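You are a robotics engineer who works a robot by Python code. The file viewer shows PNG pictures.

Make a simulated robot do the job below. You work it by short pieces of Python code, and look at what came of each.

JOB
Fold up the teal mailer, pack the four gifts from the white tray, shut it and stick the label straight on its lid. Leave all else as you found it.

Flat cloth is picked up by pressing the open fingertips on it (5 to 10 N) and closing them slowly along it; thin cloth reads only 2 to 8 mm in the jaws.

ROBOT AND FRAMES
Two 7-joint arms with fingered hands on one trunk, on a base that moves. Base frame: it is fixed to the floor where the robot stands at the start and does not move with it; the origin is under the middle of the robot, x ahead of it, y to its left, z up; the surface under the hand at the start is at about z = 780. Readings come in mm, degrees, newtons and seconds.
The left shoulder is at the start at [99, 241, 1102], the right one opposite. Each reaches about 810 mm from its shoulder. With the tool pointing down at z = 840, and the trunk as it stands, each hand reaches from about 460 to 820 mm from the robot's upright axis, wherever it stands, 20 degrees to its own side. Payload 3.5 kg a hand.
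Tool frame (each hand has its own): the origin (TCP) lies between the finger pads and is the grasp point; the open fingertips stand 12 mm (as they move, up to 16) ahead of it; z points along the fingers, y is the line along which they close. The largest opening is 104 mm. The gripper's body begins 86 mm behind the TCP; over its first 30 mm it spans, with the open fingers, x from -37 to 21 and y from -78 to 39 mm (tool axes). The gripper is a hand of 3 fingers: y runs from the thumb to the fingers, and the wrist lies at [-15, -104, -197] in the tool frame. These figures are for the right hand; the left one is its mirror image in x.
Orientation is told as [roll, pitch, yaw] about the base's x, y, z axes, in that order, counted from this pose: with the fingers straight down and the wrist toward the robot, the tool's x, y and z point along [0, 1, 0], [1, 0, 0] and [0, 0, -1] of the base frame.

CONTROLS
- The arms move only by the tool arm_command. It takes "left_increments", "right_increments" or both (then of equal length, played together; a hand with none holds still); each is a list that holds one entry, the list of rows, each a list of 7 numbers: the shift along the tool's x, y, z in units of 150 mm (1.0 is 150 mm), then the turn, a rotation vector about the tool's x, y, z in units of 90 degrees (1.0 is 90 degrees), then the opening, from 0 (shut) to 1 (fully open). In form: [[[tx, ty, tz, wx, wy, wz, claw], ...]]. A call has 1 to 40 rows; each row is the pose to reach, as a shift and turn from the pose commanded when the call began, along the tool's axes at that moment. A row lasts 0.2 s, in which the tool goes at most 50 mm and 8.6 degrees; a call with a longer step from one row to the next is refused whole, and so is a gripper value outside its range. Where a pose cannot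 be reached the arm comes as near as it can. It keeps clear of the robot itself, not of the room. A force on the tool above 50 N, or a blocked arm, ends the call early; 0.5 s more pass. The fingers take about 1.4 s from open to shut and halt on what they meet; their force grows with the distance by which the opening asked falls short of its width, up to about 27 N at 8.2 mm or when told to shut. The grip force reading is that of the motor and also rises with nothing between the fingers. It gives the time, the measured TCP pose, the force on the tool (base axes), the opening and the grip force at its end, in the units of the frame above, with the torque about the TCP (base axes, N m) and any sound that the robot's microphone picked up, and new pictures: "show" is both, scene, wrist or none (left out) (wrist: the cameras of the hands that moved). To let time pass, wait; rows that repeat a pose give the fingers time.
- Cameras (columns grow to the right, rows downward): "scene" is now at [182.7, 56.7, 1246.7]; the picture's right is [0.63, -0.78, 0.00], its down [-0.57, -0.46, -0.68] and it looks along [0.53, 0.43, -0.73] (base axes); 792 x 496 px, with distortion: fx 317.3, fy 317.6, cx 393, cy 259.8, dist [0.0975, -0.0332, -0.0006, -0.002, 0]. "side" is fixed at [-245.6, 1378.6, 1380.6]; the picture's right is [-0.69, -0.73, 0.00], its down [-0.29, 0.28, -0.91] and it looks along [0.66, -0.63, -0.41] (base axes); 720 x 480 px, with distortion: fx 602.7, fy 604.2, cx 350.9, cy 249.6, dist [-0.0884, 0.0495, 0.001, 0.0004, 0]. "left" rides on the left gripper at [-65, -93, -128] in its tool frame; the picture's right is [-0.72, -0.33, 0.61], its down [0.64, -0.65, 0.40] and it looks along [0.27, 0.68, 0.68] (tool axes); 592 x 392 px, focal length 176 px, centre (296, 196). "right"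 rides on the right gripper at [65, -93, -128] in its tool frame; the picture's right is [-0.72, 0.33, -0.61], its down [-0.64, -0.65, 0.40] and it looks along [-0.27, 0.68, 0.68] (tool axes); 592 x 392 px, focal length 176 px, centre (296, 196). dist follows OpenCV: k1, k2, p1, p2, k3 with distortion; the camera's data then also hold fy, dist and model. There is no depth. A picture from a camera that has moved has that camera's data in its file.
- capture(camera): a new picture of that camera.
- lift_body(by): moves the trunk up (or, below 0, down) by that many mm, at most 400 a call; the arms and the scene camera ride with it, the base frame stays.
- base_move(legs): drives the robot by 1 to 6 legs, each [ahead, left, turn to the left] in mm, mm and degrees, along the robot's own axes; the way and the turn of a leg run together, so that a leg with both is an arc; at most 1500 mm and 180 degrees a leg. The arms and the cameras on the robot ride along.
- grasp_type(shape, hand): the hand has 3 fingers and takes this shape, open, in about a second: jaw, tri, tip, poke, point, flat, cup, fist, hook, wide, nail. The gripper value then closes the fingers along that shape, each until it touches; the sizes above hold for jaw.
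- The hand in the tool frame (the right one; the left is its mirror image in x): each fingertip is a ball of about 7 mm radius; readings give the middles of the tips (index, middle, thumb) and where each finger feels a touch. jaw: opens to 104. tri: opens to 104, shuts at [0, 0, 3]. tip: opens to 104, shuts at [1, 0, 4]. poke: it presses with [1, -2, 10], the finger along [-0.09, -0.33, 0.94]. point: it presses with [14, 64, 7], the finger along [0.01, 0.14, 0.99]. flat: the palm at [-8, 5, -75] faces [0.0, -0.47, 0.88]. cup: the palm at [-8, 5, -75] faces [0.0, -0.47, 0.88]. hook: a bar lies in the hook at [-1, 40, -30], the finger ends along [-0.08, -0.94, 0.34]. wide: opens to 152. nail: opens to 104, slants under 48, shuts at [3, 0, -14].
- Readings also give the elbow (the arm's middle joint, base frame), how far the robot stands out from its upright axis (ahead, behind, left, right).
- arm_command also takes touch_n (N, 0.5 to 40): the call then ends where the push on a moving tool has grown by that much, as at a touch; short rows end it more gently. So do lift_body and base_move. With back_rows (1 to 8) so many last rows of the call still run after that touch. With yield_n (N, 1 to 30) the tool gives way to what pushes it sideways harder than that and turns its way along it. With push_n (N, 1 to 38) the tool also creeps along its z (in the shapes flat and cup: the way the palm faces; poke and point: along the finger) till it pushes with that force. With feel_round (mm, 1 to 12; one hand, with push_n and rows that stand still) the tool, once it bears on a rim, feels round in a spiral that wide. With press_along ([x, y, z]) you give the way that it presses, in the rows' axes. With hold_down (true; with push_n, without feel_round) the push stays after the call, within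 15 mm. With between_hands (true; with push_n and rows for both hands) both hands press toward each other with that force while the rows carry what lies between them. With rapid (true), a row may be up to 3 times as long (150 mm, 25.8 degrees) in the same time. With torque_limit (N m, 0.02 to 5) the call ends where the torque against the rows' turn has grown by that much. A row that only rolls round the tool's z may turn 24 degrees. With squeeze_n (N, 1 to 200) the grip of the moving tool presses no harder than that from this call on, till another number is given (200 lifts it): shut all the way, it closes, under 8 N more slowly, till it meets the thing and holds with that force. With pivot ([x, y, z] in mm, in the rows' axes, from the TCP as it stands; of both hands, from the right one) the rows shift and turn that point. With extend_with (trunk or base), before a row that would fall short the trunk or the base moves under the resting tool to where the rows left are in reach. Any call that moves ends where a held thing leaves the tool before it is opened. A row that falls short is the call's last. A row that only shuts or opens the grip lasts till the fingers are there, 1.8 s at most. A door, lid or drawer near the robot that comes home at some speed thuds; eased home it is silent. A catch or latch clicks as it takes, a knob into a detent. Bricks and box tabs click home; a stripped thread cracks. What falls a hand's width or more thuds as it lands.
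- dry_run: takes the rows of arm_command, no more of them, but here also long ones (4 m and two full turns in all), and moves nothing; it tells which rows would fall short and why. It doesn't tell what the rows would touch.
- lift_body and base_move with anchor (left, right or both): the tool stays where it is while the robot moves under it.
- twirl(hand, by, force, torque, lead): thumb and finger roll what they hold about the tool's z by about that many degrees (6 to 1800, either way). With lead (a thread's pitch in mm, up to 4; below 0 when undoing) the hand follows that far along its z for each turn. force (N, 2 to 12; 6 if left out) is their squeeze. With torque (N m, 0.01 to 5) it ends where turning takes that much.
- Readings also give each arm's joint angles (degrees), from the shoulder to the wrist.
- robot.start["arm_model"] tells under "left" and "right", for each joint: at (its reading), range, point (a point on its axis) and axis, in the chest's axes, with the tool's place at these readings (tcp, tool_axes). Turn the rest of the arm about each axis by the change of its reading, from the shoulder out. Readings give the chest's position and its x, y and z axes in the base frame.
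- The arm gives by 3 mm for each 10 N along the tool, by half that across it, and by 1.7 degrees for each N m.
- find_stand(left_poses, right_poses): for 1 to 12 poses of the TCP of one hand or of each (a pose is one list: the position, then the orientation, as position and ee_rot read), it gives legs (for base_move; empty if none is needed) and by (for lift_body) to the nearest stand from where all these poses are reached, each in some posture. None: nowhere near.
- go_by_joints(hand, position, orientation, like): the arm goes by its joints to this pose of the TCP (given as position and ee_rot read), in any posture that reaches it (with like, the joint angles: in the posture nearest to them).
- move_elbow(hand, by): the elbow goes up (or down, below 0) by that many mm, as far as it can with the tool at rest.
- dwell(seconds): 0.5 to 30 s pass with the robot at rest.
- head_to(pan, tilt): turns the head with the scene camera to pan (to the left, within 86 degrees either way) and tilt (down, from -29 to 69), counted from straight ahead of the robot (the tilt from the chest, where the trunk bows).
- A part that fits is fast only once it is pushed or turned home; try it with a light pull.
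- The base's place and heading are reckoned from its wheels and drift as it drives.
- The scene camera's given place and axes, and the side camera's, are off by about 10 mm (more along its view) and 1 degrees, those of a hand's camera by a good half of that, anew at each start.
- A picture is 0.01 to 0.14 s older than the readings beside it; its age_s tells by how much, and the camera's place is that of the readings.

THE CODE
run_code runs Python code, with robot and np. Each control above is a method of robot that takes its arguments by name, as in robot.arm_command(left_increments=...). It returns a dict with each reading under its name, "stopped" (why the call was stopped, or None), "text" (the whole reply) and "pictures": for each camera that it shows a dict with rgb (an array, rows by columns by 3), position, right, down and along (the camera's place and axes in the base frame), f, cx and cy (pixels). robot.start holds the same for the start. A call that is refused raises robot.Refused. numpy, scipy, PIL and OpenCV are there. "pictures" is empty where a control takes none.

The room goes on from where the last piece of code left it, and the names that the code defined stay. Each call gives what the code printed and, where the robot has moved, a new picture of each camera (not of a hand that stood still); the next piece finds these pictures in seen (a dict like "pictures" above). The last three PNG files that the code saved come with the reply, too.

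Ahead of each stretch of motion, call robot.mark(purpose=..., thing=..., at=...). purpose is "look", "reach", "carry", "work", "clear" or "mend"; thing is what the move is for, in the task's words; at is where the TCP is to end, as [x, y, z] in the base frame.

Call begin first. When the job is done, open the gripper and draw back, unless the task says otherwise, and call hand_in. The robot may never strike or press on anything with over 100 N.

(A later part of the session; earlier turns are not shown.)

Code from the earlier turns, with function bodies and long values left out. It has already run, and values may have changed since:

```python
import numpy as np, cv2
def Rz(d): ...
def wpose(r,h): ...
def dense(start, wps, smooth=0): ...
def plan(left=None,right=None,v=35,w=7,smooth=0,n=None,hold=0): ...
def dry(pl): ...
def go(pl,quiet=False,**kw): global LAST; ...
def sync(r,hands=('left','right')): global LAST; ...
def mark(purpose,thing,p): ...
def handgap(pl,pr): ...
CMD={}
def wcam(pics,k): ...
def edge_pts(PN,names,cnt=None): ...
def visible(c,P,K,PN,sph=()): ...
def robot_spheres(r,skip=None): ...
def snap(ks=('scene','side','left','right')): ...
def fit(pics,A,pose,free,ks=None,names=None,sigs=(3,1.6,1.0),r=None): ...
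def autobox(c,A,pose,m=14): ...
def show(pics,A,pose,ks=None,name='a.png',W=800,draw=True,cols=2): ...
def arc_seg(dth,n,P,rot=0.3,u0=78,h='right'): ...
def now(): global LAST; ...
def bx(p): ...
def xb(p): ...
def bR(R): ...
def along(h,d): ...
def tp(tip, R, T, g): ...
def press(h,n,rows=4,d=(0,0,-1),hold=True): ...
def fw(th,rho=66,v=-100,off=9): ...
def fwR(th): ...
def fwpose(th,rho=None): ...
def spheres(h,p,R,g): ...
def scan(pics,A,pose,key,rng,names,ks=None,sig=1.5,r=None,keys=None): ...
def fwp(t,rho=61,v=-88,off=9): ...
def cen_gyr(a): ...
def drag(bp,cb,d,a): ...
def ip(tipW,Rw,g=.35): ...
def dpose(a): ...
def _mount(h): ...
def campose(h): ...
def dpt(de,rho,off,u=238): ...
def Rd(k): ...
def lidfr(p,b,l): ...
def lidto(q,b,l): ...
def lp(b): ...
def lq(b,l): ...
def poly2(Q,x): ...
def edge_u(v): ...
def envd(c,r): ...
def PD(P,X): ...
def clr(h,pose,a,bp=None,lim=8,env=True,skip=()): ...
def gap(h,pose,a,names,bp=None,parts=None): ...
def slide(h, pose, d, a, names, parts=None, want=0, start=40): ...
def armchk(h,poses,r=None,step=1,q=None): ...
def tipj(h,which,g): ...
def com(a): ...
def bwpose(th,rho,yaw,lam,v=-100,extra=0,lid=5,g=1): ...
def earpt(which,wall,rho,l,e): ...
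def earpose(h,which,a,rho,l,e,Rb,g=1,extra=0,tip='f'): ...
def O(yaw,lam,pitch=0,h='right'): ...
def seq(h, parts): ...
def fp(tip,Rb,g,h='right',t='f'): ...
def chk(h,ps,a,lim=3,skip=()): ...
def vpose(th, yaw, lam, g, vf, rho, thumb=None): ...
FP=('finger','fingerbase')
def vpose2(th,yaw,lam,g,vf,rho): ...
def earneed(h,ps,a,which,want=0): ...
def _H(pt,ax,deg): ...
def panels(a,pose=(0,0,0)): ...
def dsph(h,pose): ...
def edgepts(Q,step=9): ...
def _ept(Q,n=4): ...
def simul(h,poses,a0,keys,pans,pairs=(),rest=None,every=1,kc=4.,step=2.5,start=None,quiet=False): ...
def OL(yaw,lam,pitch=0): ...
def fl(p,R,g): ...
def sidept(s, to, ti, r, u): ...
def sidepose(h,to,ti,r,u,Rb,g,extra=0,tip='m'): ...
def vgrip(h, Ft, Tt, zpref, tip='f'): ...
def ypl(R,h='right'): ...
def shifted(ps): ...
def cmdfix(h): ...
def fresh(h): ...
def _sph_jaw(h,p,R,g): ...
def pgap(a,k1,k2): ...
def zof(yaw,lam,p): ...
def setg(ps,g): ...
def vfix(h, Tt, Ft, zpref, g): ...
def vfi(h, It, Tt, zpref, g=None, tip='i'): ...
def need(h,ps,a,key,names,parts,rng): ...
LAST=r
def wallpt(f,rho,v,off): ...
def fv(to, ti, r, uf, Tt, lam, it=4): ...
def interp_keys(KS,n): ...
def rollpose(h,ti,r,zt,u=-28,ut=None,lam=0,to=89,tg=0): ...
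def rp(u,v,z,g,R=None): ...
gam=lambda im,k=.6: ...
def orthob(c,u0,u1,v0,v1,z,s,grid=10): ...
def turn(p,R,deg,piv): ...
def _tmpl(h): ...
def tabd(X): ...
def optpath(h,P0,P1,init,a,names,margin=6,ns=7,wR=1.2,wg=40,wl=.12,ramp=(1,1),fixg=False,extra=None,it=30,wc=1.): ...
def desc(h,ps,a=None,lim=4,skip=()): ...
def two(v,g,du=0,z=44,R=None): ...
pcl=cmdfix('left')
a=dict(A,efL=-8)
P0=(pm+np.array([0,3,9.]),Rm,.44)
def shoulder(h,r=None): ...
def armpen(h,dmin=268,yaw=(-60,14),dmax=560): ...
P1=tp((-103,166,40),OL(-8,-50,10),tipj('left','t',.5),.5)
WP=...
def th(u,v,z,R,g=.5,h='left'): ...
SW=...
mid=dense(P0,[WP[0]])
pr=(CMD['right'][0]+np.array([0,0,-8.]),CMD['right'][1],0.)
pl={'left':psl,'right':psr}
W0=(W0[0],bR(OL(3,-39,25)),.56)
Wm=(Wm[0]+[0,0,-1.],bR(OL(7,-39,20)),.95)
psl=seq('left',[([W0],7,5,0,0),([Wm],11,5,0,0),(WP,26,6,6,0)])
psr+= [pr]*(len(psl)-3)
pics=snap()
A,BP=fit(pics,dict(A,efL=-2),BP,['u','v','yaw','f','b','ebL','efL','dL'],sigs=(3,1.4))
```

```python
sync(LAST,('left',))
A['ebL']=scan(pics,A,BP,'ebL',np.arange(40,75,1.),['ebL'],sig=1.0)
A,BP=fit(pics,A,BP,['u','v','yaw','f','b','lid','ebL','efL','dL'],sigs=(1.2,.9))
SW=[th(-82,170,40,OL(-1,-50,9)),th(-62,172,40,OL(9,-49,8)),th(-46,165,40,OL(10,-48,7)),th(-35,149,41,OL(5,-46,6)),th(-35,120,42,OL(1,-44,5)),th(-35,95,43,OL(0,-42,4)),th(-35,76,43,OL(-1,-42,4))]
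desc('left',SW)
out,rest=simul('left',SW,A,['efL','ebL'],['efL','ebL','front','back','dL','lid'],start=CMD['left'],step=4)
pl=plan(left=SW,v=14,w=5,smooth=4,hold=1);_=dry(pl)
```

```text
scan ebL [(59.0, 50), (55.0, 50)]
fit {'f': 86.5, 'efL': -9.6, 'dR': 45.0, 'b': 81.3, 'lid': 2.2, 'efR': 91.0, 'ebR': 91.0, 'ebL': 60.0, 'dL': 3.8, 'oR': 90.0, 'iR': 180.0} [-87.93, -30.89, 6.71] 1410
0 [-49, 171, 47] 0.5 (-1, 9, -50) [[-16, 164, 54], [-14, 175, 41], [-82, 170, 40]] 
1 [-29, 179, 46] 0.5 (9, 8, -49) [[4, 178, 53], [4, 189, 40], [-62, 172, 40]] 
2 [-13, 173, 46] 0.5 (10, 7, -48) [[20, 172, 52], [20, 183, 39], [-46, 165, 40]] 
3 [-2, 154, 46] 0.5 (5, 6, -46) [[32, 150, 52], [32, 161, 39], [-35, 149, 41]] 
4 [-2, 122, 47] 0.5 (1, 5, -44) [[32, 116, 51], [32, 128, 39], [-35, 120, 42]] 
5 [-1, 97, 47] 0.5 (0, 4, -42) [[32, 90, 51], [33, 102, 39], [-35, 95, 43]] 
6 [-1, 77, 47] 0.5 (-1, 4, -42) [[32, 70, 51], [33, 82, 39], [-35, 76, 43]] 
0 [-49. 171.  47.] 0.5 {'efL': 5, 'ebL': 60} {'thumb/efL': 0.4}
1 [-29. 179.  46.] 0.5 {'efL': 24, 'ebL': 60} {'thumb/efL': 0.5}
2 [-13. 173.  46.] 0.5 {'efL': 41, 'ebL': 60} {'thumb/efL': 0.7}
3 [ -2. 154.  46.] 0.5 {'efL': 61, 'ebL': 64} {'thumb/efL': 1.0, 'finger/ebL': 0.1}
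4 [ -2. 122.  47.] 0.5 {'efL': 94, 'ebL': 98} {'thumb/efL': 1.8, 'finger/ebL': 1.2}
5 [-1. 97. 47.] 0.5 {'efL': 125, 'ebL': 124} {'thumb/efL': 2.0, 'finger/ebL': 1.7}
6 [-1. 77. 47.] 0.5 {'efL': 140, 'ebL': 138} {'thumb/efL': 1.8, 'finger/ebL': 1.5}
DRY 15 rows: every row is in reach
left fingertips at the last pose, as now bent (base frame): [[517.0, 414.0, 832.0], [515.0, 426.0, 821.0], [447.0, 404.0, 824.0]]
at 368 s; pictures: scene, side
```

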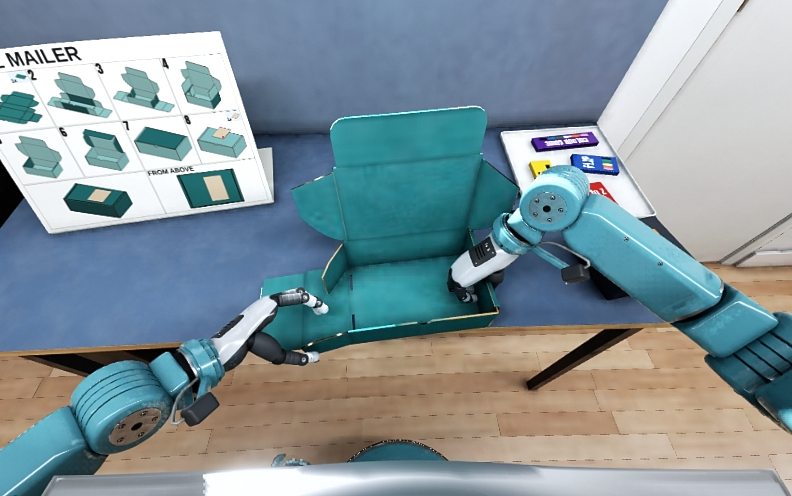

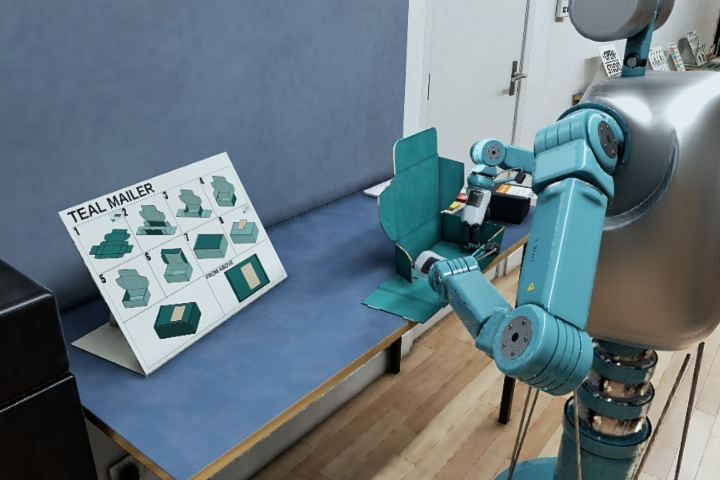

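```python
SW[4:]=[th(-36,120,42,OL(1,-44,5),.54),th(-38,98,43,OL(1,-42,4),.6),th(-39,82,43,OL(1,-42,4),.63)]
desc('left',SW[4:])
out,rest=simul('left',SW[4:],dict(A,efL=61,ebL=64),['efL','ebL'],['efL','ebL','front','back','dL','lid'],start=SW[3],step=4)
pl=plan(left=SW,v=14,w=5,smooth=4,hold=1)
mark('work','teal mailer: left ears',SW[-1][0])
r=go(pl)
pics=snap()
A,BP=fit(pics,dict(A,efL=135,ebL=135),BP,['u','v','yaw','f','b','ebL','efL'],sigs=(3,1.4))
show(pics,A,BP)
```

```text
0 [0, 122, 47] 0.54 (1, 5, -44) [[35, 116, 52], [36, 128, 40], [-36, 120, 42]] 
1 [1, 100, 48] 0.6 (1, 4, -42) [[39, 94, 52], [40, 107, 40], [-38, 98, 43]] 
2 [1, 84, 48] 0.63 (1, 4, -42) [[41, 78, 52], [42, 91, 40], [-39, 82, 43]] 
0 [ -0. 122.  47.] 0.54 {'efL': 95, 'ebL': 98} {'thumb/efL': 1.3, 'finger/ebL': 1.1}
1 [  1. 100.  48.] 0.6 {'efL': 123, 'ebL': 125} {'thumb/efL': 2.2, 'finger/ebL': 2.0}
2 [ 1. 84. 48.] 0.63 {'efL': 139, 'ebL': 139} {'thumb/efL': 2.0, 'finger/ebL': 1.9}
t 371.8 stopped: None | left joints allow a turn about the tool's z of: [50.0, -20.0]
  left p [-95.8  53.4  49.4] err [0.7 0.3 1.7] 0.3 F [1.8 0.4 0.2] M [0.02 0.04 0.  ] w 67.5 4.0 {'left_touch': [[-10.2, 45.2, 11.5], None, [-3.0, -56.7, -17.1]]}
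     tips [[-54.7, 51.6, 53.2], [-57.0, 64.9, 41.9], [-137.3, 44.4, 44.5]] q [-3, 14, -22, 130, 12, -57, 49] elb [-461.  300.   92.]
fit {'f': 86.4, 'efL': 166.0, 'dR': 45.0, 'b': 81.3, 'lid': 2.2, 'efR': 91.0, 'ebR': 91.0, 'ebL': 128.9, 'dL': 3.8, 'oR': 90.0, 'iR': 180.0} [-77.72, -32.36, 2.57] 1361
at 372 s; pictures: scene, left, side, a.png
```

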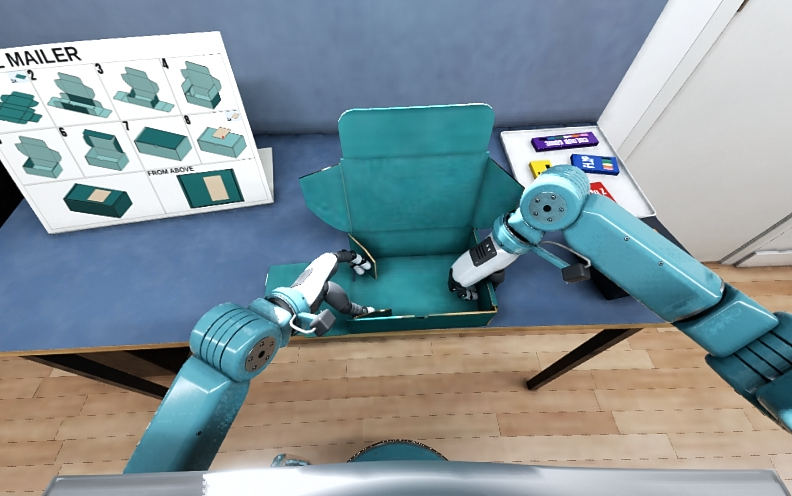

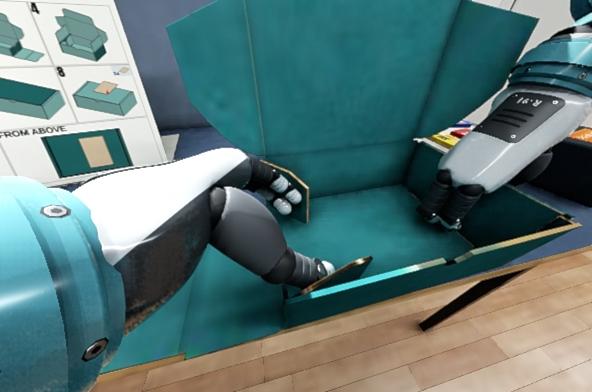

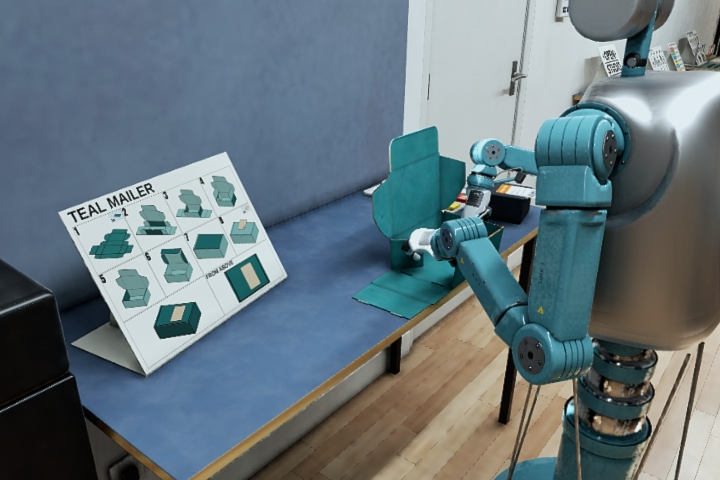

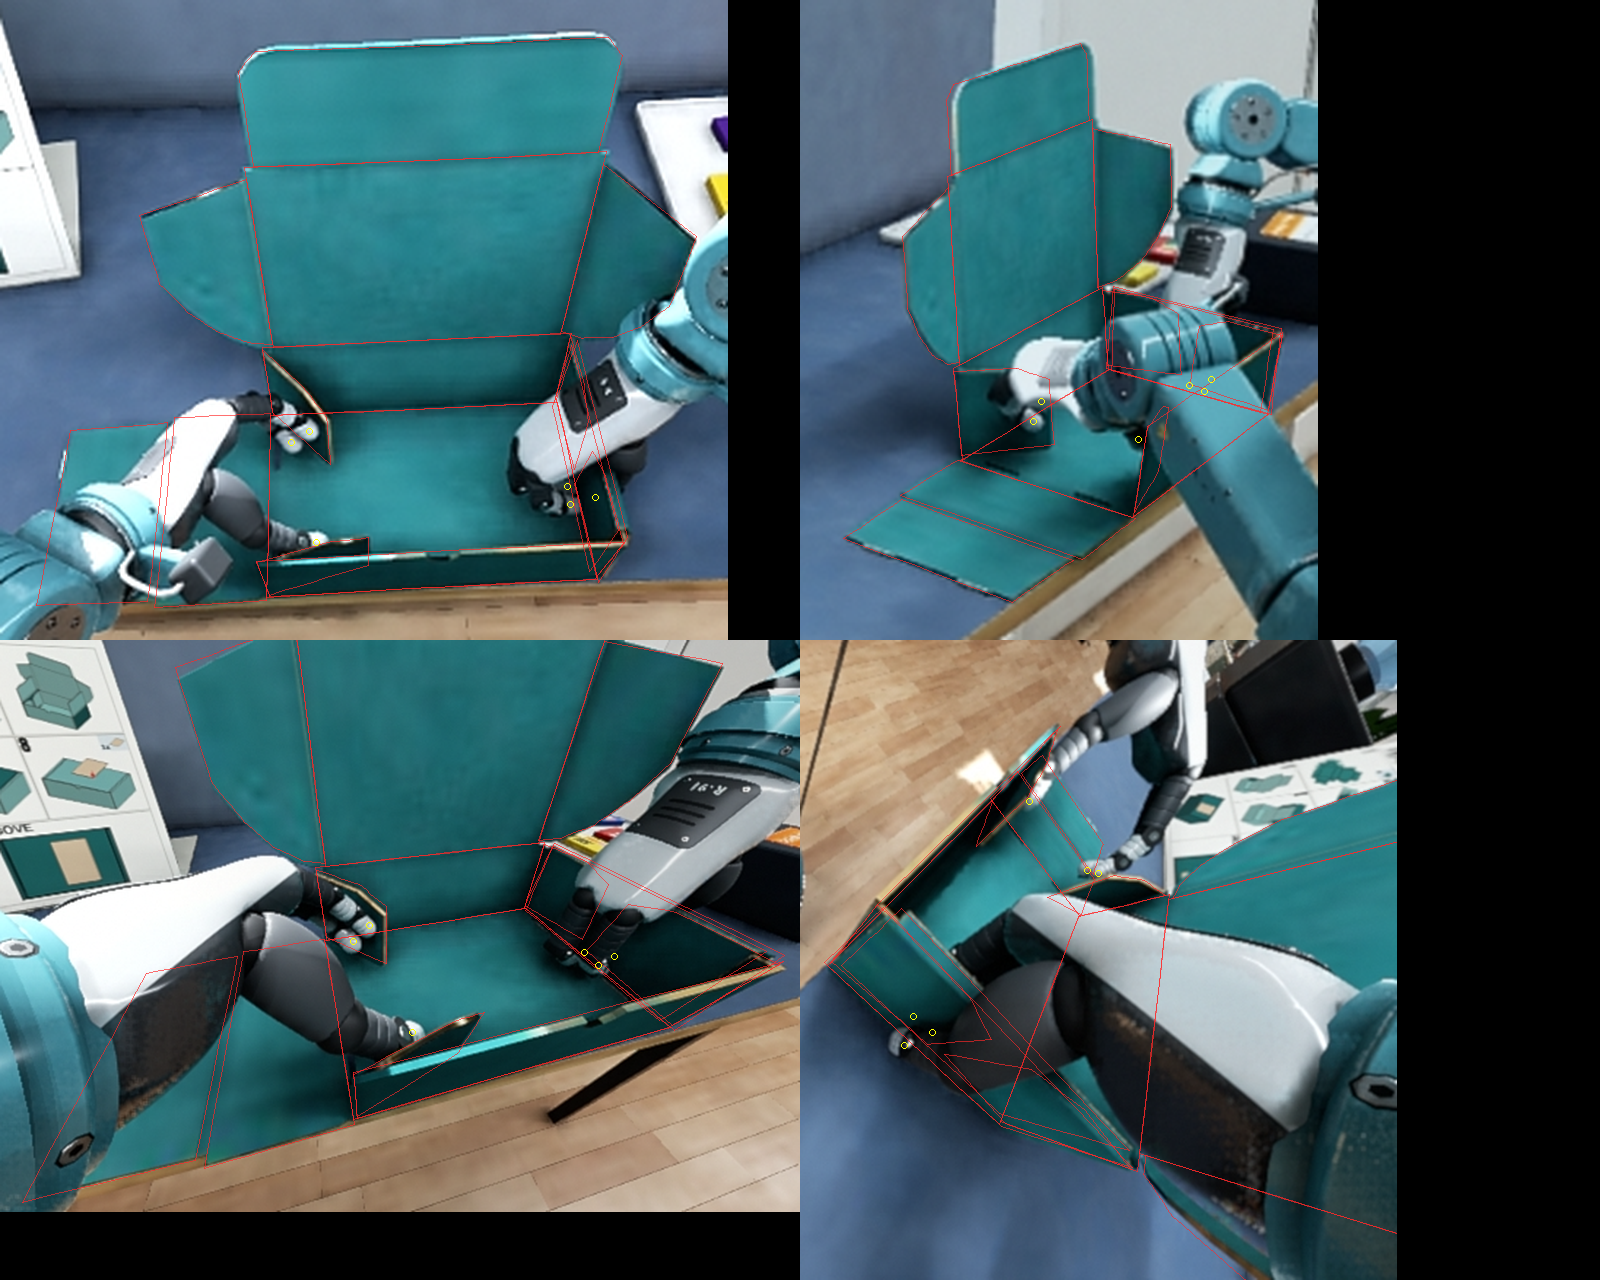

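```python
sync(LAST,('left',))
desc('left',[CMD['left']],A)
rest0=dict(A,efL=90,ebL=69)
SP=[th(-56,80,44,OL(0,-42,4),.8),th(-55,84,44,OL(-2,-42,3),1.0)]
desc('left',SP)
out,rest=simul('left',SP,A,['efL','ebL'],['efL','ebL','front','back','dL','lid'],rest=rest0,start=CMD['left'],step=3)
print({k:round(rest[k]) for k in('efL','ebL')})
print(clr('left',SP[-1],out[-1],lim=6))
```

```text
0 [-14, 86, 49] 0.63 (5, 4, -42) [[26, 83, 54], [26, 96, 42], [-54, 81, 45]] {'finger/ebL': 2.7}
0 [-7, 82, 49] 0.8 (0, 4, -42) [[42, 75, 54], [43, 87, 42], [-56, 80, 44]] 
1 [5, 84, 49] 1.0 (-2, 3, -42) [[64, 75, 54], [65, 87, 42], [-55, 84, 44]] 
0 [-7. 82. 49.] 0.8 {'efL': 158, 'ebL': 142} {'thumb/efL': 2.6, 'finger/ebL': 1.8}
1 [ 5. 84. 49.] 1.0 {'efL': 155, 'ebL': 163} {'thumb/efL': 2.7, 'finger/ebL': 2.7}
{'efL': 90, 'ebL': 89}
{'finger/back': 5.8, 'fingerbase/back': 5.8, 'thumb/efL': -0.7, 'finger/ebL': -0.7, 'fingerbase/ebL': 4.4}
at 372 s; pictures: none, as the robot has not moved
```

```python
SP=[th(-56,80,44,OL(0,-42,4),.8),th(-55,84,44,OL(-2,-42,3),.96)]
pm,Rm=wpose(LAST,'right');piv=pm.copy()
L2=turn(SP[-1][0],SP[-1][1],4.2,piv);L2=(L2[0]+np.array([-5,0,0]),L2[1],.96)
psl=seq('left',[(SP,5,4,0,0),([L2],5,3,0,0)]);print(len(psl))
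n1=len(seq('left',[(SP,5,4,0,0)]))
R1=(pm+[0,0,-1.],CMD['right'][1],0.);R2=(R1[0],Rz(4.2)@R1[1],0.)
psr=[CMD['right']]*(n1-2)+plan(right=[R1],n=2)['right'];c_=CMD['right'];CMD['right']=R1;psr+=plan(right=[R2],n=len(psl)-n1)['right'];CMD['right']=c_
mark('work','teal mailer: left ears',L2[0])
r=go({'left':psl,'right':psr})
pics=snap();BP=[BP[0]-8,BP[1],BP[2]+4]
A,BP=fit(pics,dict(A,efL=163,ebL=155),BP,['u','v','yaw','f','b','ebL','efL'],sigs=(3,1.4))
show(pics,A,BP)
PN=panels(A,BP);print([round(edge_u(p[1])-p[0],1) for p in PN['iL']],[round(edge_u(p[1])-p[0],1) for p in PN['base']])
```

```text
10
t 375.0 stopped: None | left joints allow a turn about the tool's z of: [50.0, -30.0] / right joints allow a turn about the tool's z of: [160.0, -160.0]
  left p [-99.   50.8  48.7] err [-0.5 -0.7 -0.2] 0.1 F [-0.5  1.7 -0.1] M [-0.01  0.05 -0.02] w 92.2 0.1 {'left_touch': [[-9.8, 64.8, 7.3], None, [-4.5, -58.7, 1.9]]}
     tips [[-39.2, 49.6, 53.7], [-43.1, 61.7, 41.1], [-149.9, 43.1, 44.4]] q [-2, 16, -22, 130, 17, -58, 48] elb [-458.  312.   94.]
  right p [ -88.1 -145.9   14.3] err [1.  1.3 2. ] 1.1 F [ 0.7 -1.   3.6] M [0.17 0.07 0.  ] w 10.8 26.7 {'right_touch': [[4.3, 4.7, 3.5], [-8.8, 3.4, 3.9], [1.4, -6.5, 1.7]]}
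     tips [[-92.7, -139.1, 11.8], [-78.7, -136.0, 12.5], [-88.4, -157.0, 15.0]] q [45, 32, -47, 104, 67, -90, -50] elb [-258. -387.  180.]
fit {'f': 86.5, 'efL': 167.0, 'dR': 45.0, 'b': 81.5, 'lid': 2.2, 'efR': 91.0, 'ebR': 91.0, 'ebL': 144.5, 'dL': 3.8, 'oR': 90.0, 'iR': 180.0} [-79.67, -31.18, 5.36] 1372
[np.float64(12.2), np.float64(14.0), np.float64(-127.8), np.float64(-135.6)] [np.float64(-6.0), np.float64(-157.8), np.float64(-142.8), np.float64(8.9)]
at 376 s; pictures: scene, right, left, side, a.png
```

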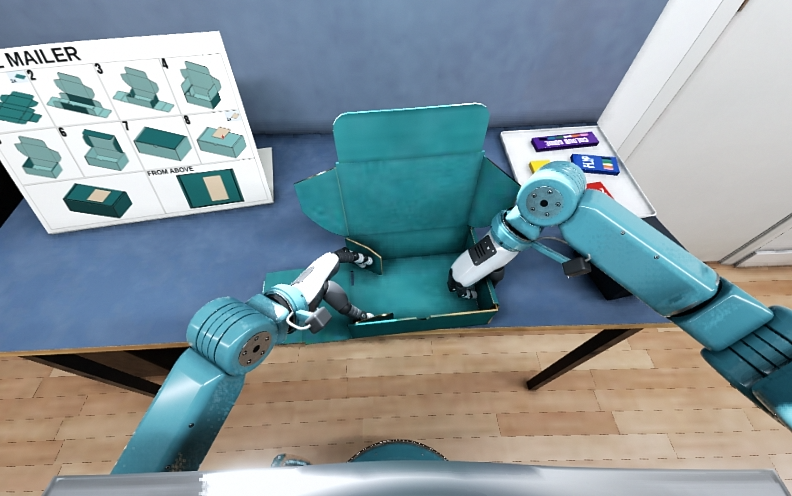

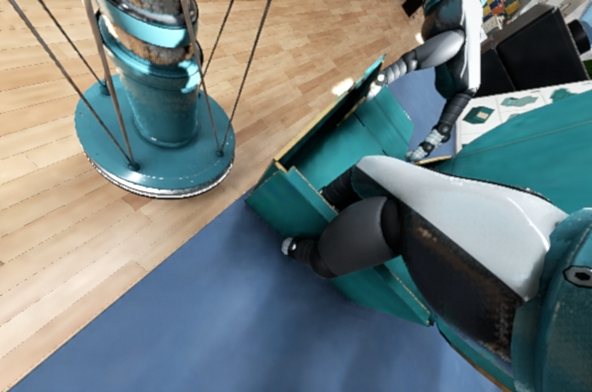

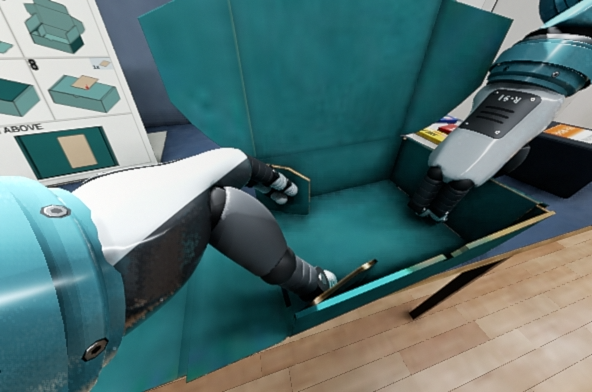

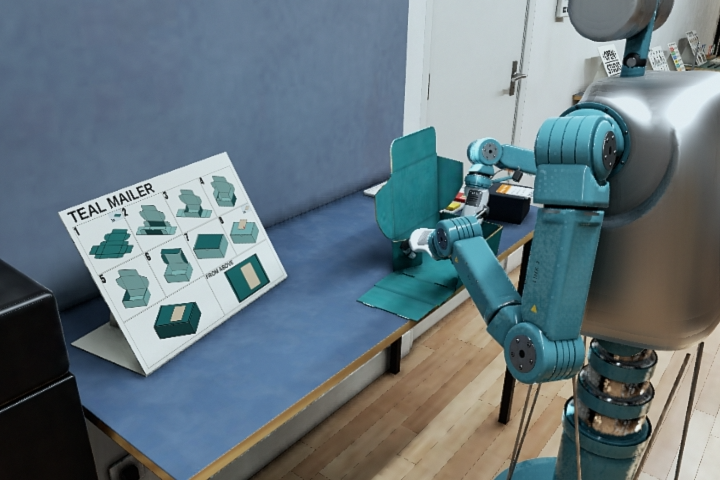

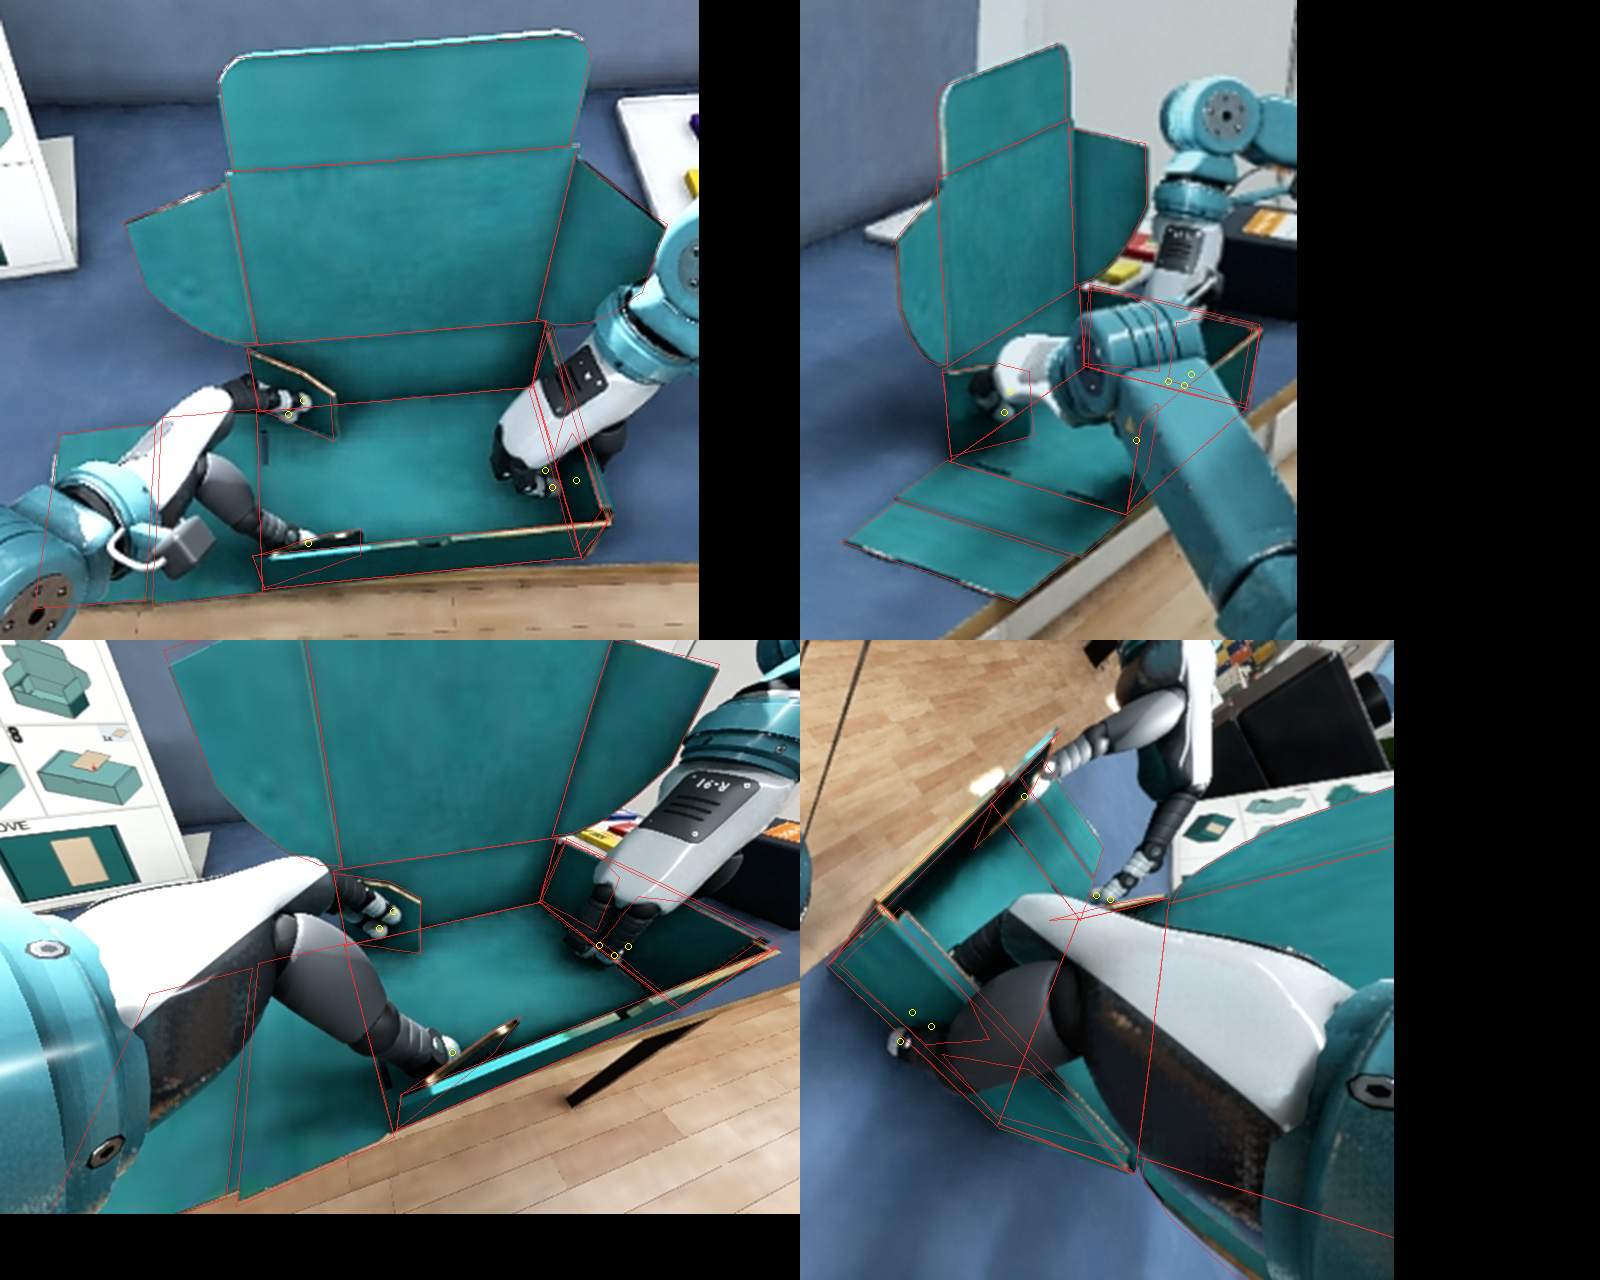

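```python
BPs=list(BP);BP=[BP[0]-13,BP[1],BP[2]]
A1=dict(A,efL=90,ebL=80,oL=0,iL=0)
gL=.7
KL=[(0,0,56,-59,OL(8,-55,10)),(25,10,47,-47,OL(2,-55,14)),(55,17,37,-32,OL(-18,-46,26)),(86,24,32,-22,OL(-45,-28,41)),(90,56,38,-16,OL(-70,-12,43)),(90,90,48,-12,OL(-86,0,38))]
A=dict(A1)
PL=[sidepose('left',to,ti,r_,u,Rb,gL,extra=-1.5,tip='m' if i<3 else 'f') for i,(to,ti,r_,u,Rb) in enumerate(KL)]
desc('left',PL,lambda i:dict(A1,oL=KL[i][0],iL=KL[i][1],ebL=80 if i<3 else 90),lim=8)
armchk('left',PL)
ps0=sidepose('left',0,0,56,-59,KL[0][-1],gL,extra=4,tip='m');desc('left',[ps0],A1,lim=8)
BP=BPs
```

```text
0 [-103, 246, -18] 0.7 (8, 10, -55) [[-60, 245, -8], [-59, 255, -22], [-146, 238, -27]] {'finger/iL': -6.7, 'fingerbase/iL': 2.8, 'finger/table': 3.6, 'fingerbase/table': 3.6}
1 [-92, 238, 45] 0.7 (2, 14, -55) [[-50, 233, 58], [-47, 243, 44], [-134, 235, 33]] {'finger/iL': -3.8, 'fingerbase/iL': 1.6}
2 [-75, 202, 88] 0.7 (-18, 26, -46) [[-41, 184, 109], [-32, 193, 98], [-113, 212, 67]] {'finger/iL': -1.5}
3 [-48, 144, 91] 0.7 (-45, 41, -28) [[-29, 116, 119], [-15, 123, 113], [-71, 166, 60]] {'finger/iL': -1.5}
4 [-29, 119, 83] 0.7 (-70, 43, -12) [[-24, 86, 111], [-8, 89, 108], [-40, 148, 51]] {'finger/iL': -1.5}
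5 [-17, 102, 64] 0.7 (-86, 38, 0) [[-20, 65, 89], [-4, 66, 88], [-19, 135, 35]] {'finger/iL': -1.5}
0 [-218.  204.  -18.] [-41  45  -9 119  22  10  60] 0.0 elb [-575.  448.  227.] wr [-375.  342.   63.] env 171 table
1 [-207.  197.   45.] [-46  53  -2 129  23   7  61] 0.0 elb [-559.  478.  257.] wr [-353.  350.  117.] env 173 table
2 [-187.  163.   88.] [-33  67  -9 133  19   8  60] 0.0 elb [-486.  514.  276.] wr [-299.  344.  156.] env 157 table
3 [-154.  108.   91.] [  9  66 -44 126  -4  12  66] 0.0 elb [-404.  506.  247.] wr [-231.  310.  148.] env 115 table
4 [-133.   85.   83.] [ 34  62 -64 117 -23  21  77] 0.0 elb [-343.  493.  246.] wr [-171.  295.  150.] env 103 table
5 [-119.   69.   64.] [ 48  58 -75 112 -36  23  84] 0.0 elb [-302.  478.  250.] wr [-137.  272.  156.] env 108 table
0 [-103, 246, -24] 0.7 (8, 10, -55) [[-60, 245, -13], [-59, 255, -27], [-146, 238, -33]] {'finger/iL': -6.9, 'fingerbase/iL': -1.5, 'finger/table': 3.6, 'fingerbase/table': 3.6}
at 376 s; pictures: none, as the robot has not moved
```

```python
BP=[BPs[0]-13,BPs[1],BPs[2]]
def sidepose(h,to,ti,r,u,Rb,g,extra=0,tip='m',st=45):
    s=1 if h=='left' else -1;n='L' if s>0 else 'R';p,m=sidept(s,to,ti,r,u);a=dict(A);a['o'+n]=to;a['i'+n]=ti
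    ps=tp(p+m*8.3,Rb,tipj(h,tip,g),g);ps,sl=slide(h,ps,m,a,['i'+n],parts=FP,start=st)
    return (ps[0]+Rz(BP[2])@m*extra,ps[1],g)
for Rb,g_,r_,u in [(OL(8,-55,10),1,56,-58),(OL(8,-55,10),1,62,-58),(OL(15,-60,10),1,60,-58),(OL(8,-65,15),.7,62,-58),(OL(15,-60,25),.7,60,-58),(OL(20,-60,20),.7,60,-58),(OL(25,-60,20),.8,60,-58)]:
    p=sidepose('left',0,0,r_,u,Rb,g_,extra=0);desc('left',[p],A1,lim=8)
    d=dense(CMD['left'],[tp((-20,200,60),OL(0,-45,5),(0,0,0),.7),p]);armchk('left',d[::25]+[p],step=100)
BP=BPs
```

```text
0 [-117, 244, -43] 1.0 (8, 10, -55) [[-59, 245, -29], [-58, 255, -43], [-175, 233, -54]] {'finger/iL': 0.0, 'fingerbase/iL': 0.0, 'finger/table': 5.8, 'fingerbase/table': 7.6}
0 [-98.  52.  49.] [ -2  16 -22 130  17 -58  48] 0.0 elb [-455.  313.   95.] wr [-221.  185.  180.] env 142 table
8 [-232.  200.  -43.] [-38  48 -18 114  41  17  40] 0.0 elb [-559.  458.  226.] wr [-389.  338.   39.] env 179 table
0 [-117, 250, -40] 1.0 (8, 10, -55) [[-59, 251, -27], [-58, 261, -41], [-175, 239, -52]] {'finger/iL': 0.0, 'fingerbase/iL': 0.0, 'finger/table': 6.2, 'fingerbase/table': 8.0}
0 [-98.  52.  49.] [ -2  16 -22 130  17 -58  48] 0.0 elb [-455.  313.   95.] wr [-221.  185.  180.] env 142 table
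8 [-233.  206.  -40.] [-39  49 -17 114  42  18  41] 0.0 elb [-557.  463.  231.] wr [-389.  344.   41.] env 180 table
0 [-116, 241, -36] 1.0 (15, 10, -60) [[-58, 251, -23], [-58, 259, -37], [-172, 224, -48]] {'finger/iL': 0.1, 'fingerbase/iL': 0.1, 'finger/table': 5.7}
0 [-98.  52.  49.] [ -2  16 -22 130  17 -58  48] 0.0 elb [-455.  313.   95.] wr [-221.  185.  180.] env 142 table
8 [-231.  198.  -36.] [-40  42 -16 113  40  21  43] 0.0 elb [-579.  437.  216.] wr [-403.  325.   30.] env 192 table
0 [-103, 254, -35] 0.7 (8, 15, -65) [[-61, 254, -20], [-58, 261, -35], [-144, 246, -47]] {'finger/iL': 0.0, 'fingerbase/iL': 4.0, 'finger/table': 4.1, 'fingerbase/table': 4.1}
0 [-98.  52.  49.] [ -2  16 -22 130  17 -58  48] 0.0 elb [-455.  313.   95.] wr [-221.  185.  180.] env 142 table
7 [-219.  212.  -35.] [-28  54 -29 103  35  36  54] 0.0 elb [-519.  474.  221.] wr [-377.  365.    6.] env 163 table
0 [-100, 246, -43] 0.7 (15, 25, -60) [[-62, 250, -22], [-58, 259, -35], [-138, 233, -63]] {'finger/iL': 0.0, 'fingerbase/iL': 0.2, 'finger/table': 6.0}
0 [-98.  52.  49.] [ -2  16 -22 130  17 -58  48] 0.0 elb [-455.  313.   95.] wr [-221.  185.  180.] env 142 table
7 [-216.  204.  -43.] [-34  39 -20 103  31  35  41] 0.0 elb [-568.  423.  192.] wr [-400.  326.  -10.] env 188 table
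0 [-100, 242, -42] 0.7 (20, 20, -60) [[-60, 250, -24], [-58, 259, -38], [-137, 226, -59]] {'finger/iL': 0.1, 'fingerbase/iL': 0.1, 'finger/table': 6.0}
0 [-98.  52.  49.] [ -2  16 -22 130  17 -58  48] 0.0 elb [-455.  313.   95.] wr [-221.  185.  180.] env 142 table
7 [-214.  200.  -42.] [-37  34 -16 107  33  28  39] 0.0 elb [-590.  401.  191.] wr [-406.  307.    2.] env 194 table
0 [-102, 236, -41] 0.8 (25, 20, -60) [[-59, 250, -21], [-58, 259, -35], [-143, 215, -59]] {'finger/iL': 0.1, 'fingerbase/iL': 1.3, 'finger/table': 6.0}
0 [-98.  52.  49.] [ -2  16 -22 130  17 -58  48] 0.0 elb [-455.  313.   95.] wr [-221.  185.  180.] env 142 table
7 [-217.  194.  -41.] [-40  26 -13 108  31  27  37] 0.0 elb [-613.  367.  186.] wr [-417.  284.    4.] env 205 table
at 376 s; pictures: none, as the robot has not moved
```

```python
L3=(CMD['left'][0]+np.array([-16,0,0.]),CMD['left'][1],.96)
R3=(CMD['right'][0]+np.array([-12,0,0.5]),CMD['right'][1],0.)
pl=plan(left=[L3],right=[R3],n=4)
mark('carry','teal mailer',L3[0])
r=go(pl)
pics=snap();BP=[BP[0]-13,BP[1],BP[2]]
A,BP=fit(pics,dict(A,efL=167,ebL=147),BP,['u','v','yaw','ebL','efL'],sigs=(3,1.4))
PN=panels(A,BP);print([round(edge_u(p[1])-p[0],1) for p in PN['iL']],[round(edge_u(p[1])-p[0],1) for p in PN['base']])
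A1=dict(A,efL=90,ebL=80,oL=0,iL=0)
desc('left',[CMD['left']],A)
```

```text
t 378.2 stopped: None | left joints allow a turn about the tool's z of: [50.0, -30.0] / right joints allow a turn about the tool's z of: [150.0, -160.0]
  left p [-113.8   50.9   48.9] err [ 0.7 -0.6  0. ] 0.1 F [1.  1.1 0.5] M [-0.01  0.02 -0.02] w 90.1 0.0 {'left_touch': [[-10.6, 63.9, 7.2], None, [-5.5, -58.9, 1.6]]}
     tips [[-56.7, 49.4, 53.0], [-57.8, 61.9, 41.3], [-164.1, 43.9, 46.0]] q [-5, 16, -22, 132, 15, -57, 48] elb [-469.  312.   98.]
  right p [ -98.7 -146.9   14. ] err [2.5 0.3 1.2] 0.8 F [ 1.2 -0.6  4.8] M [ 0.18  0.12 -0.01] w 10.2 27.0 {'right_touch': [[3.6, 5.1, 3.4], [-9.4, 2.9, 4.1], [-0.4, -5.7, 1.0]]}
     tips [[-103.3, -140.2, 11.5], [-89.4, -137.0, 12.2], [-97.1, -158.2, 15.1]] q [44, 34, -47, 106, 66, -90, -49] elb [-265. -390.  182.]
fit {'f': 86.5, 'efL': 172.3, 'dR': 45.0, 'b': 81.5, 'lid': 2.2, 'efR': 91.0, 'ebR': 91.0, 'ebL': 146.2, 'dL': 3.8, 'oR': 90.0, 'iR': 180.0, 'oL': 0.0, 'iL': 0.0} [-92.08, -32.89, 5.92] 1348
[np.float64(26.5), np.float64(29.1), np.float64(-112.6), np.float64(-121.1)] [np.float64(5.3), np.float64(-146.4), np.float64(-129.2), np.float64(22.5)]
0 [-14, 86, 49] 0.96 (-1, 3, -42) [[43, 78, 53], [44, 91, 42], [-71, 86, 44]] {'thumb/front': -1.2, 'thumb/efL': -5.2}
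at 380 s; pictures: scene, right, left, side
```

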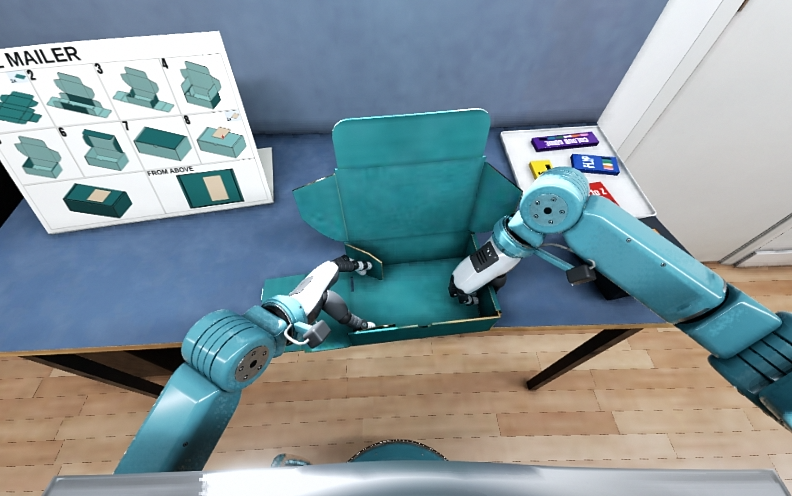

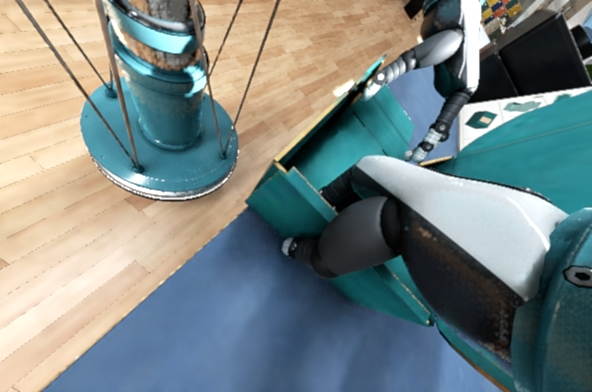

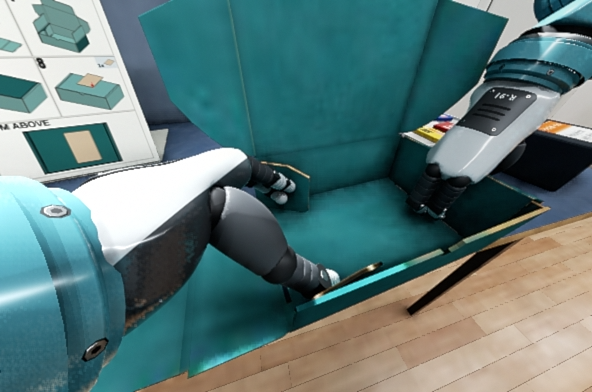

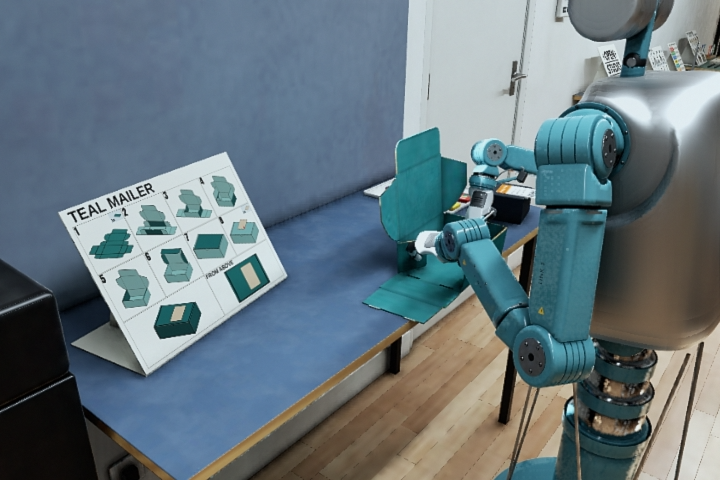

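```python
A=dict(A1);gL=.72
KL=[(0,0,62,-56,OL(8,-62,12)),(14,5,56,-54,OL(5,-60,13)),(32,11,47,-46,OL(-3,-56,17)),(56,17,37,-32,OL(-18,-46,26)),(86,24,32,-22,OL(-45,-28,41)),(90,56,38,-16,OL(-70,-12,43)),(90,90,48,-12,OL(-86,0,38))]
PL=[sidepose('left',to,ti,r_,u,Rb,gL,extra=-1.5,tip='m' if i<4 else 'f') for i,(to,ti,r_,u,Rb) in enumerate(KL)]
S0=sidepose('left',0,0,62,-56,KL[0][-1],gL,extra=6,tip='m')
desc('left',[S0]+PL,lambda i:dict(A1,oL=KL[max(i-1,0)][0],iL=KL[max(i-1,0)][1],ebL=80 if i<4 else 90),lim=8)
X1=tp((-3,120,50),OL(-2,-45,4),(0,0,0),.96);X2=tp((-8,160,50),OL(-4,-50,6),(0,0,0),.96)
init=[tp((-60,225,45),OL(-4,-56,10),(0,0,0),.85),tp((-125,262,5),OL(2,-60,12),(0,0,0),.75),tp((-118,262,-38),OL(8,-62,12),(0,0,0),.72)]
WP=optpath('left',X2,S0,init,A1,['back','lid','dL','ebL','efL','front','oL','iL','base'],margin=12,ramp=(.3,1.2),it=40,wR=2,posepen=armpen('left',yaw=(-60,16)))
desc('left',[X1,X2]+WP,A1,lim=6)
psl=seq('left',[([X1,X2]+WP,30,6,6,0)]);chk('left',psl[3:],A1,lim=5)
_=dry({'left':psl})
c_=CMD['left'];CMD['left']=S0;lift=plan(left=PL,v=14,w=5,smooth=3)['left'];CMD['left']=c_
print(len(psl),len(lift));_=dry({'left':(psl[1::2]+lift)[:40]})
armchk('left',psl+lift,step=4)
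```

```text
0 [-101, 253, -41] 0.72 (8, 12, -62) [[-58, 253, -28], [-56, 261, -43], [-145, 245, -51]] {'finger/iL': 5.6, 'fingerbase/iL': 5.6, 'finger/table': 4.1, 'fingerbase/table': 4.1}
1 [-101, 253, -33] 0.72 (8, 12, -62) [[-58, 253, -20], [-56, 261, -35], [-145, 245, -44]] {'finger/iL': -1.4, 'fingerbase/iL': 2.1, 'finger/table': 4.1, 'fingerbase/table': 4.1}
2 [-100, 253, 13] 0.72 (5, 13, -60) [[-57, 250, 27], [-54, 259, 12], [-143, 247, 2]] {'finger/iL': -1.2, 'fingerbase/iL': 5.5}
3 [-92, 236, 58] 0.72 (-3, 17, -56) [[-51, 227, 74], [-46, 236, 60], [-135, 236, 43]] {'finger/iL': -1.5}
4 [-76, 201, 89] 0.72 (-18, 26, -46) [[-41, 182, 110], [-32, 191, 99], [-115, 211, 68]] {'finger/iL': -1.5}
5 [-48, 145, 90] 0.72 (-45, 41, -28) [[-29, 116, 119], [-15, 123, 113], [-72, 167, 59]] {'finger/iL': -1.5}
6 [-30, 120, 82] 0.72 (-70, 43, -12) [[-24, 86, 111], [-8, 89, 108], [-41, 149, 49]] {'finger/iL': -1.5}
7 [-17, 103, 64] 0.72 (-86, 38, 0) [[-20, 65, 89], [-4, 66, 88], [-19, 137, 34]] {'finger/iL': -1.5}
cost 105.8
0 [-3, 120, 50] 0.96 (-2, 4, -45) [[54, 111, 56], [55, 123, 43], [-60, 120, 44]] {'thumb/efL': -3.5, 'finger/ebL': -5.9}
1 [-8, 160, 50] 0.96 (-4, 6, -50) [[48, 150, 58], [50, 160, 45], [-65, 162, 42]] {}
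2 [-58, 190, 42] 0.42 (2, 9, -54) [[-30, 185, 50], [-28, 195, 36], [-87, 188, 36]] {}
3 [-101, 220, 25] 0.0 (7, 12, -58) [[-94, 214, 29], [-92, 223, 15], [-108, 217, 22]] {}
4 [-120, 244, -15] 0.0 (10, 12, -62) [[-113, 239, -10], [-111, 247, -25], [-127, 241, -18]] {}
5 [-101, 253, -41] 0.72 (8, 12, -62) [[-58, 253, -28], [-56, 261, -43], [-145, 245, -51]] {'finger/iL': 5.6, 'fingerbase/iL': 5.6, 'finger/table': 4.1, 'fingerbase/table': 4.1}
  11 [-110.  249.  -29.] {'finger/iL': 4.7}
  12 [-107.  251.  -34.] {'finger/iL': 1.2, 'fingerbase/iL': 1.9}
  13 [-103.  252.  -38.] {'finger/iL': 3.9, 'fingerbase/iL': 3.9}
  14 [-101.  253.  -41.] {'finger/table': 4.1, 'fingerbase/table': 4.1}
DRY 18 rows: every row is in reach
left fingertips at the last pose, as now bent (base frame): [[392.0, 572.0, 752.0], [398.0, 583.0, 740.0], [298.0, 542.0, 729.0]]
18 24
DRY 33 rows: every row is in reach
left fingertips at the last pose, as now bent (base frame): [[463.0, 393.0, 868.0], [481.0, 390.0, 875.0], [445.0, 470.0, 810.0]]
0 [-112.   66.   49.] [ -6  20 -19 132  20 -54  47] 0.0 elb [-472.  332.  103.] wr [-235.  203.  176.] env 143 table
4 [-142.  137.   46.] [-21  38  -9 131  45 -26  39] 0.0 elb [-520.  421.  164.] wr [-273.  292.  142.] env 131 table
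8 [-196.  165.   32.] [-38  43  -8 130  46  -2  35] 0.0 elb [-568.  444.  215.] wr [-346.  312.  108.] env 163 table
12 [-233.  200.  -20.] [-38  51 -20 113  40  27  45] 0.0 elb [-553.  466.  232.] wr [-397.  342.   36.] env 186 table
16 [-221.  207.  -38.] [-31  52 -25 107  38  29  50] 0.0 elb [-531.  471.  222.] wr [-380.  354.   17.] env 167 table
20 [-218.  208.   -6.] [-37  56 -19 115  41  25  47] 0.0 elb [-533.  484.  245.] wr [-373.  359.   52.] env 166 table
24 [-210.  196.   47.] [-44  61  -8 127  43  17  44] 0.0 elb [-525.  502.  275.] wr [-351.  358.  109.] env 167 table
28 [-191.  163.   85.] [-34  67 -10 133  39   9  40] 0.0 elb [-489.  515.  279.] wr [-309.  342.  151.] env 161 table
32 [-167.  125.   90.] [ -2  69 -37 129  26  10  43] 0.0 elb [-425.  515.  262.] wr [-260.  320.  149.] env 129 table
36 [-144.   94.   86.] [ 33  67 -67 122   5  15  54] 0.0 elb [-357.  505.  261.] wr [-202.  301.  148.] env 105 table
40 [-122.   70.   67.] [ 58  60 -88 113 -14  19  65] 0.0 elb [-291.  484.  271.] wr [-146.  275.  154.] env 106 table
41 [-120.   68.   64.] [ 60  59 -90 113 -16  19  66] 0.0 elb [-283.  480.  273.] wr [-140.  271.  155.] env 107 table
at 382 s; pictures: scene, left, side
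```

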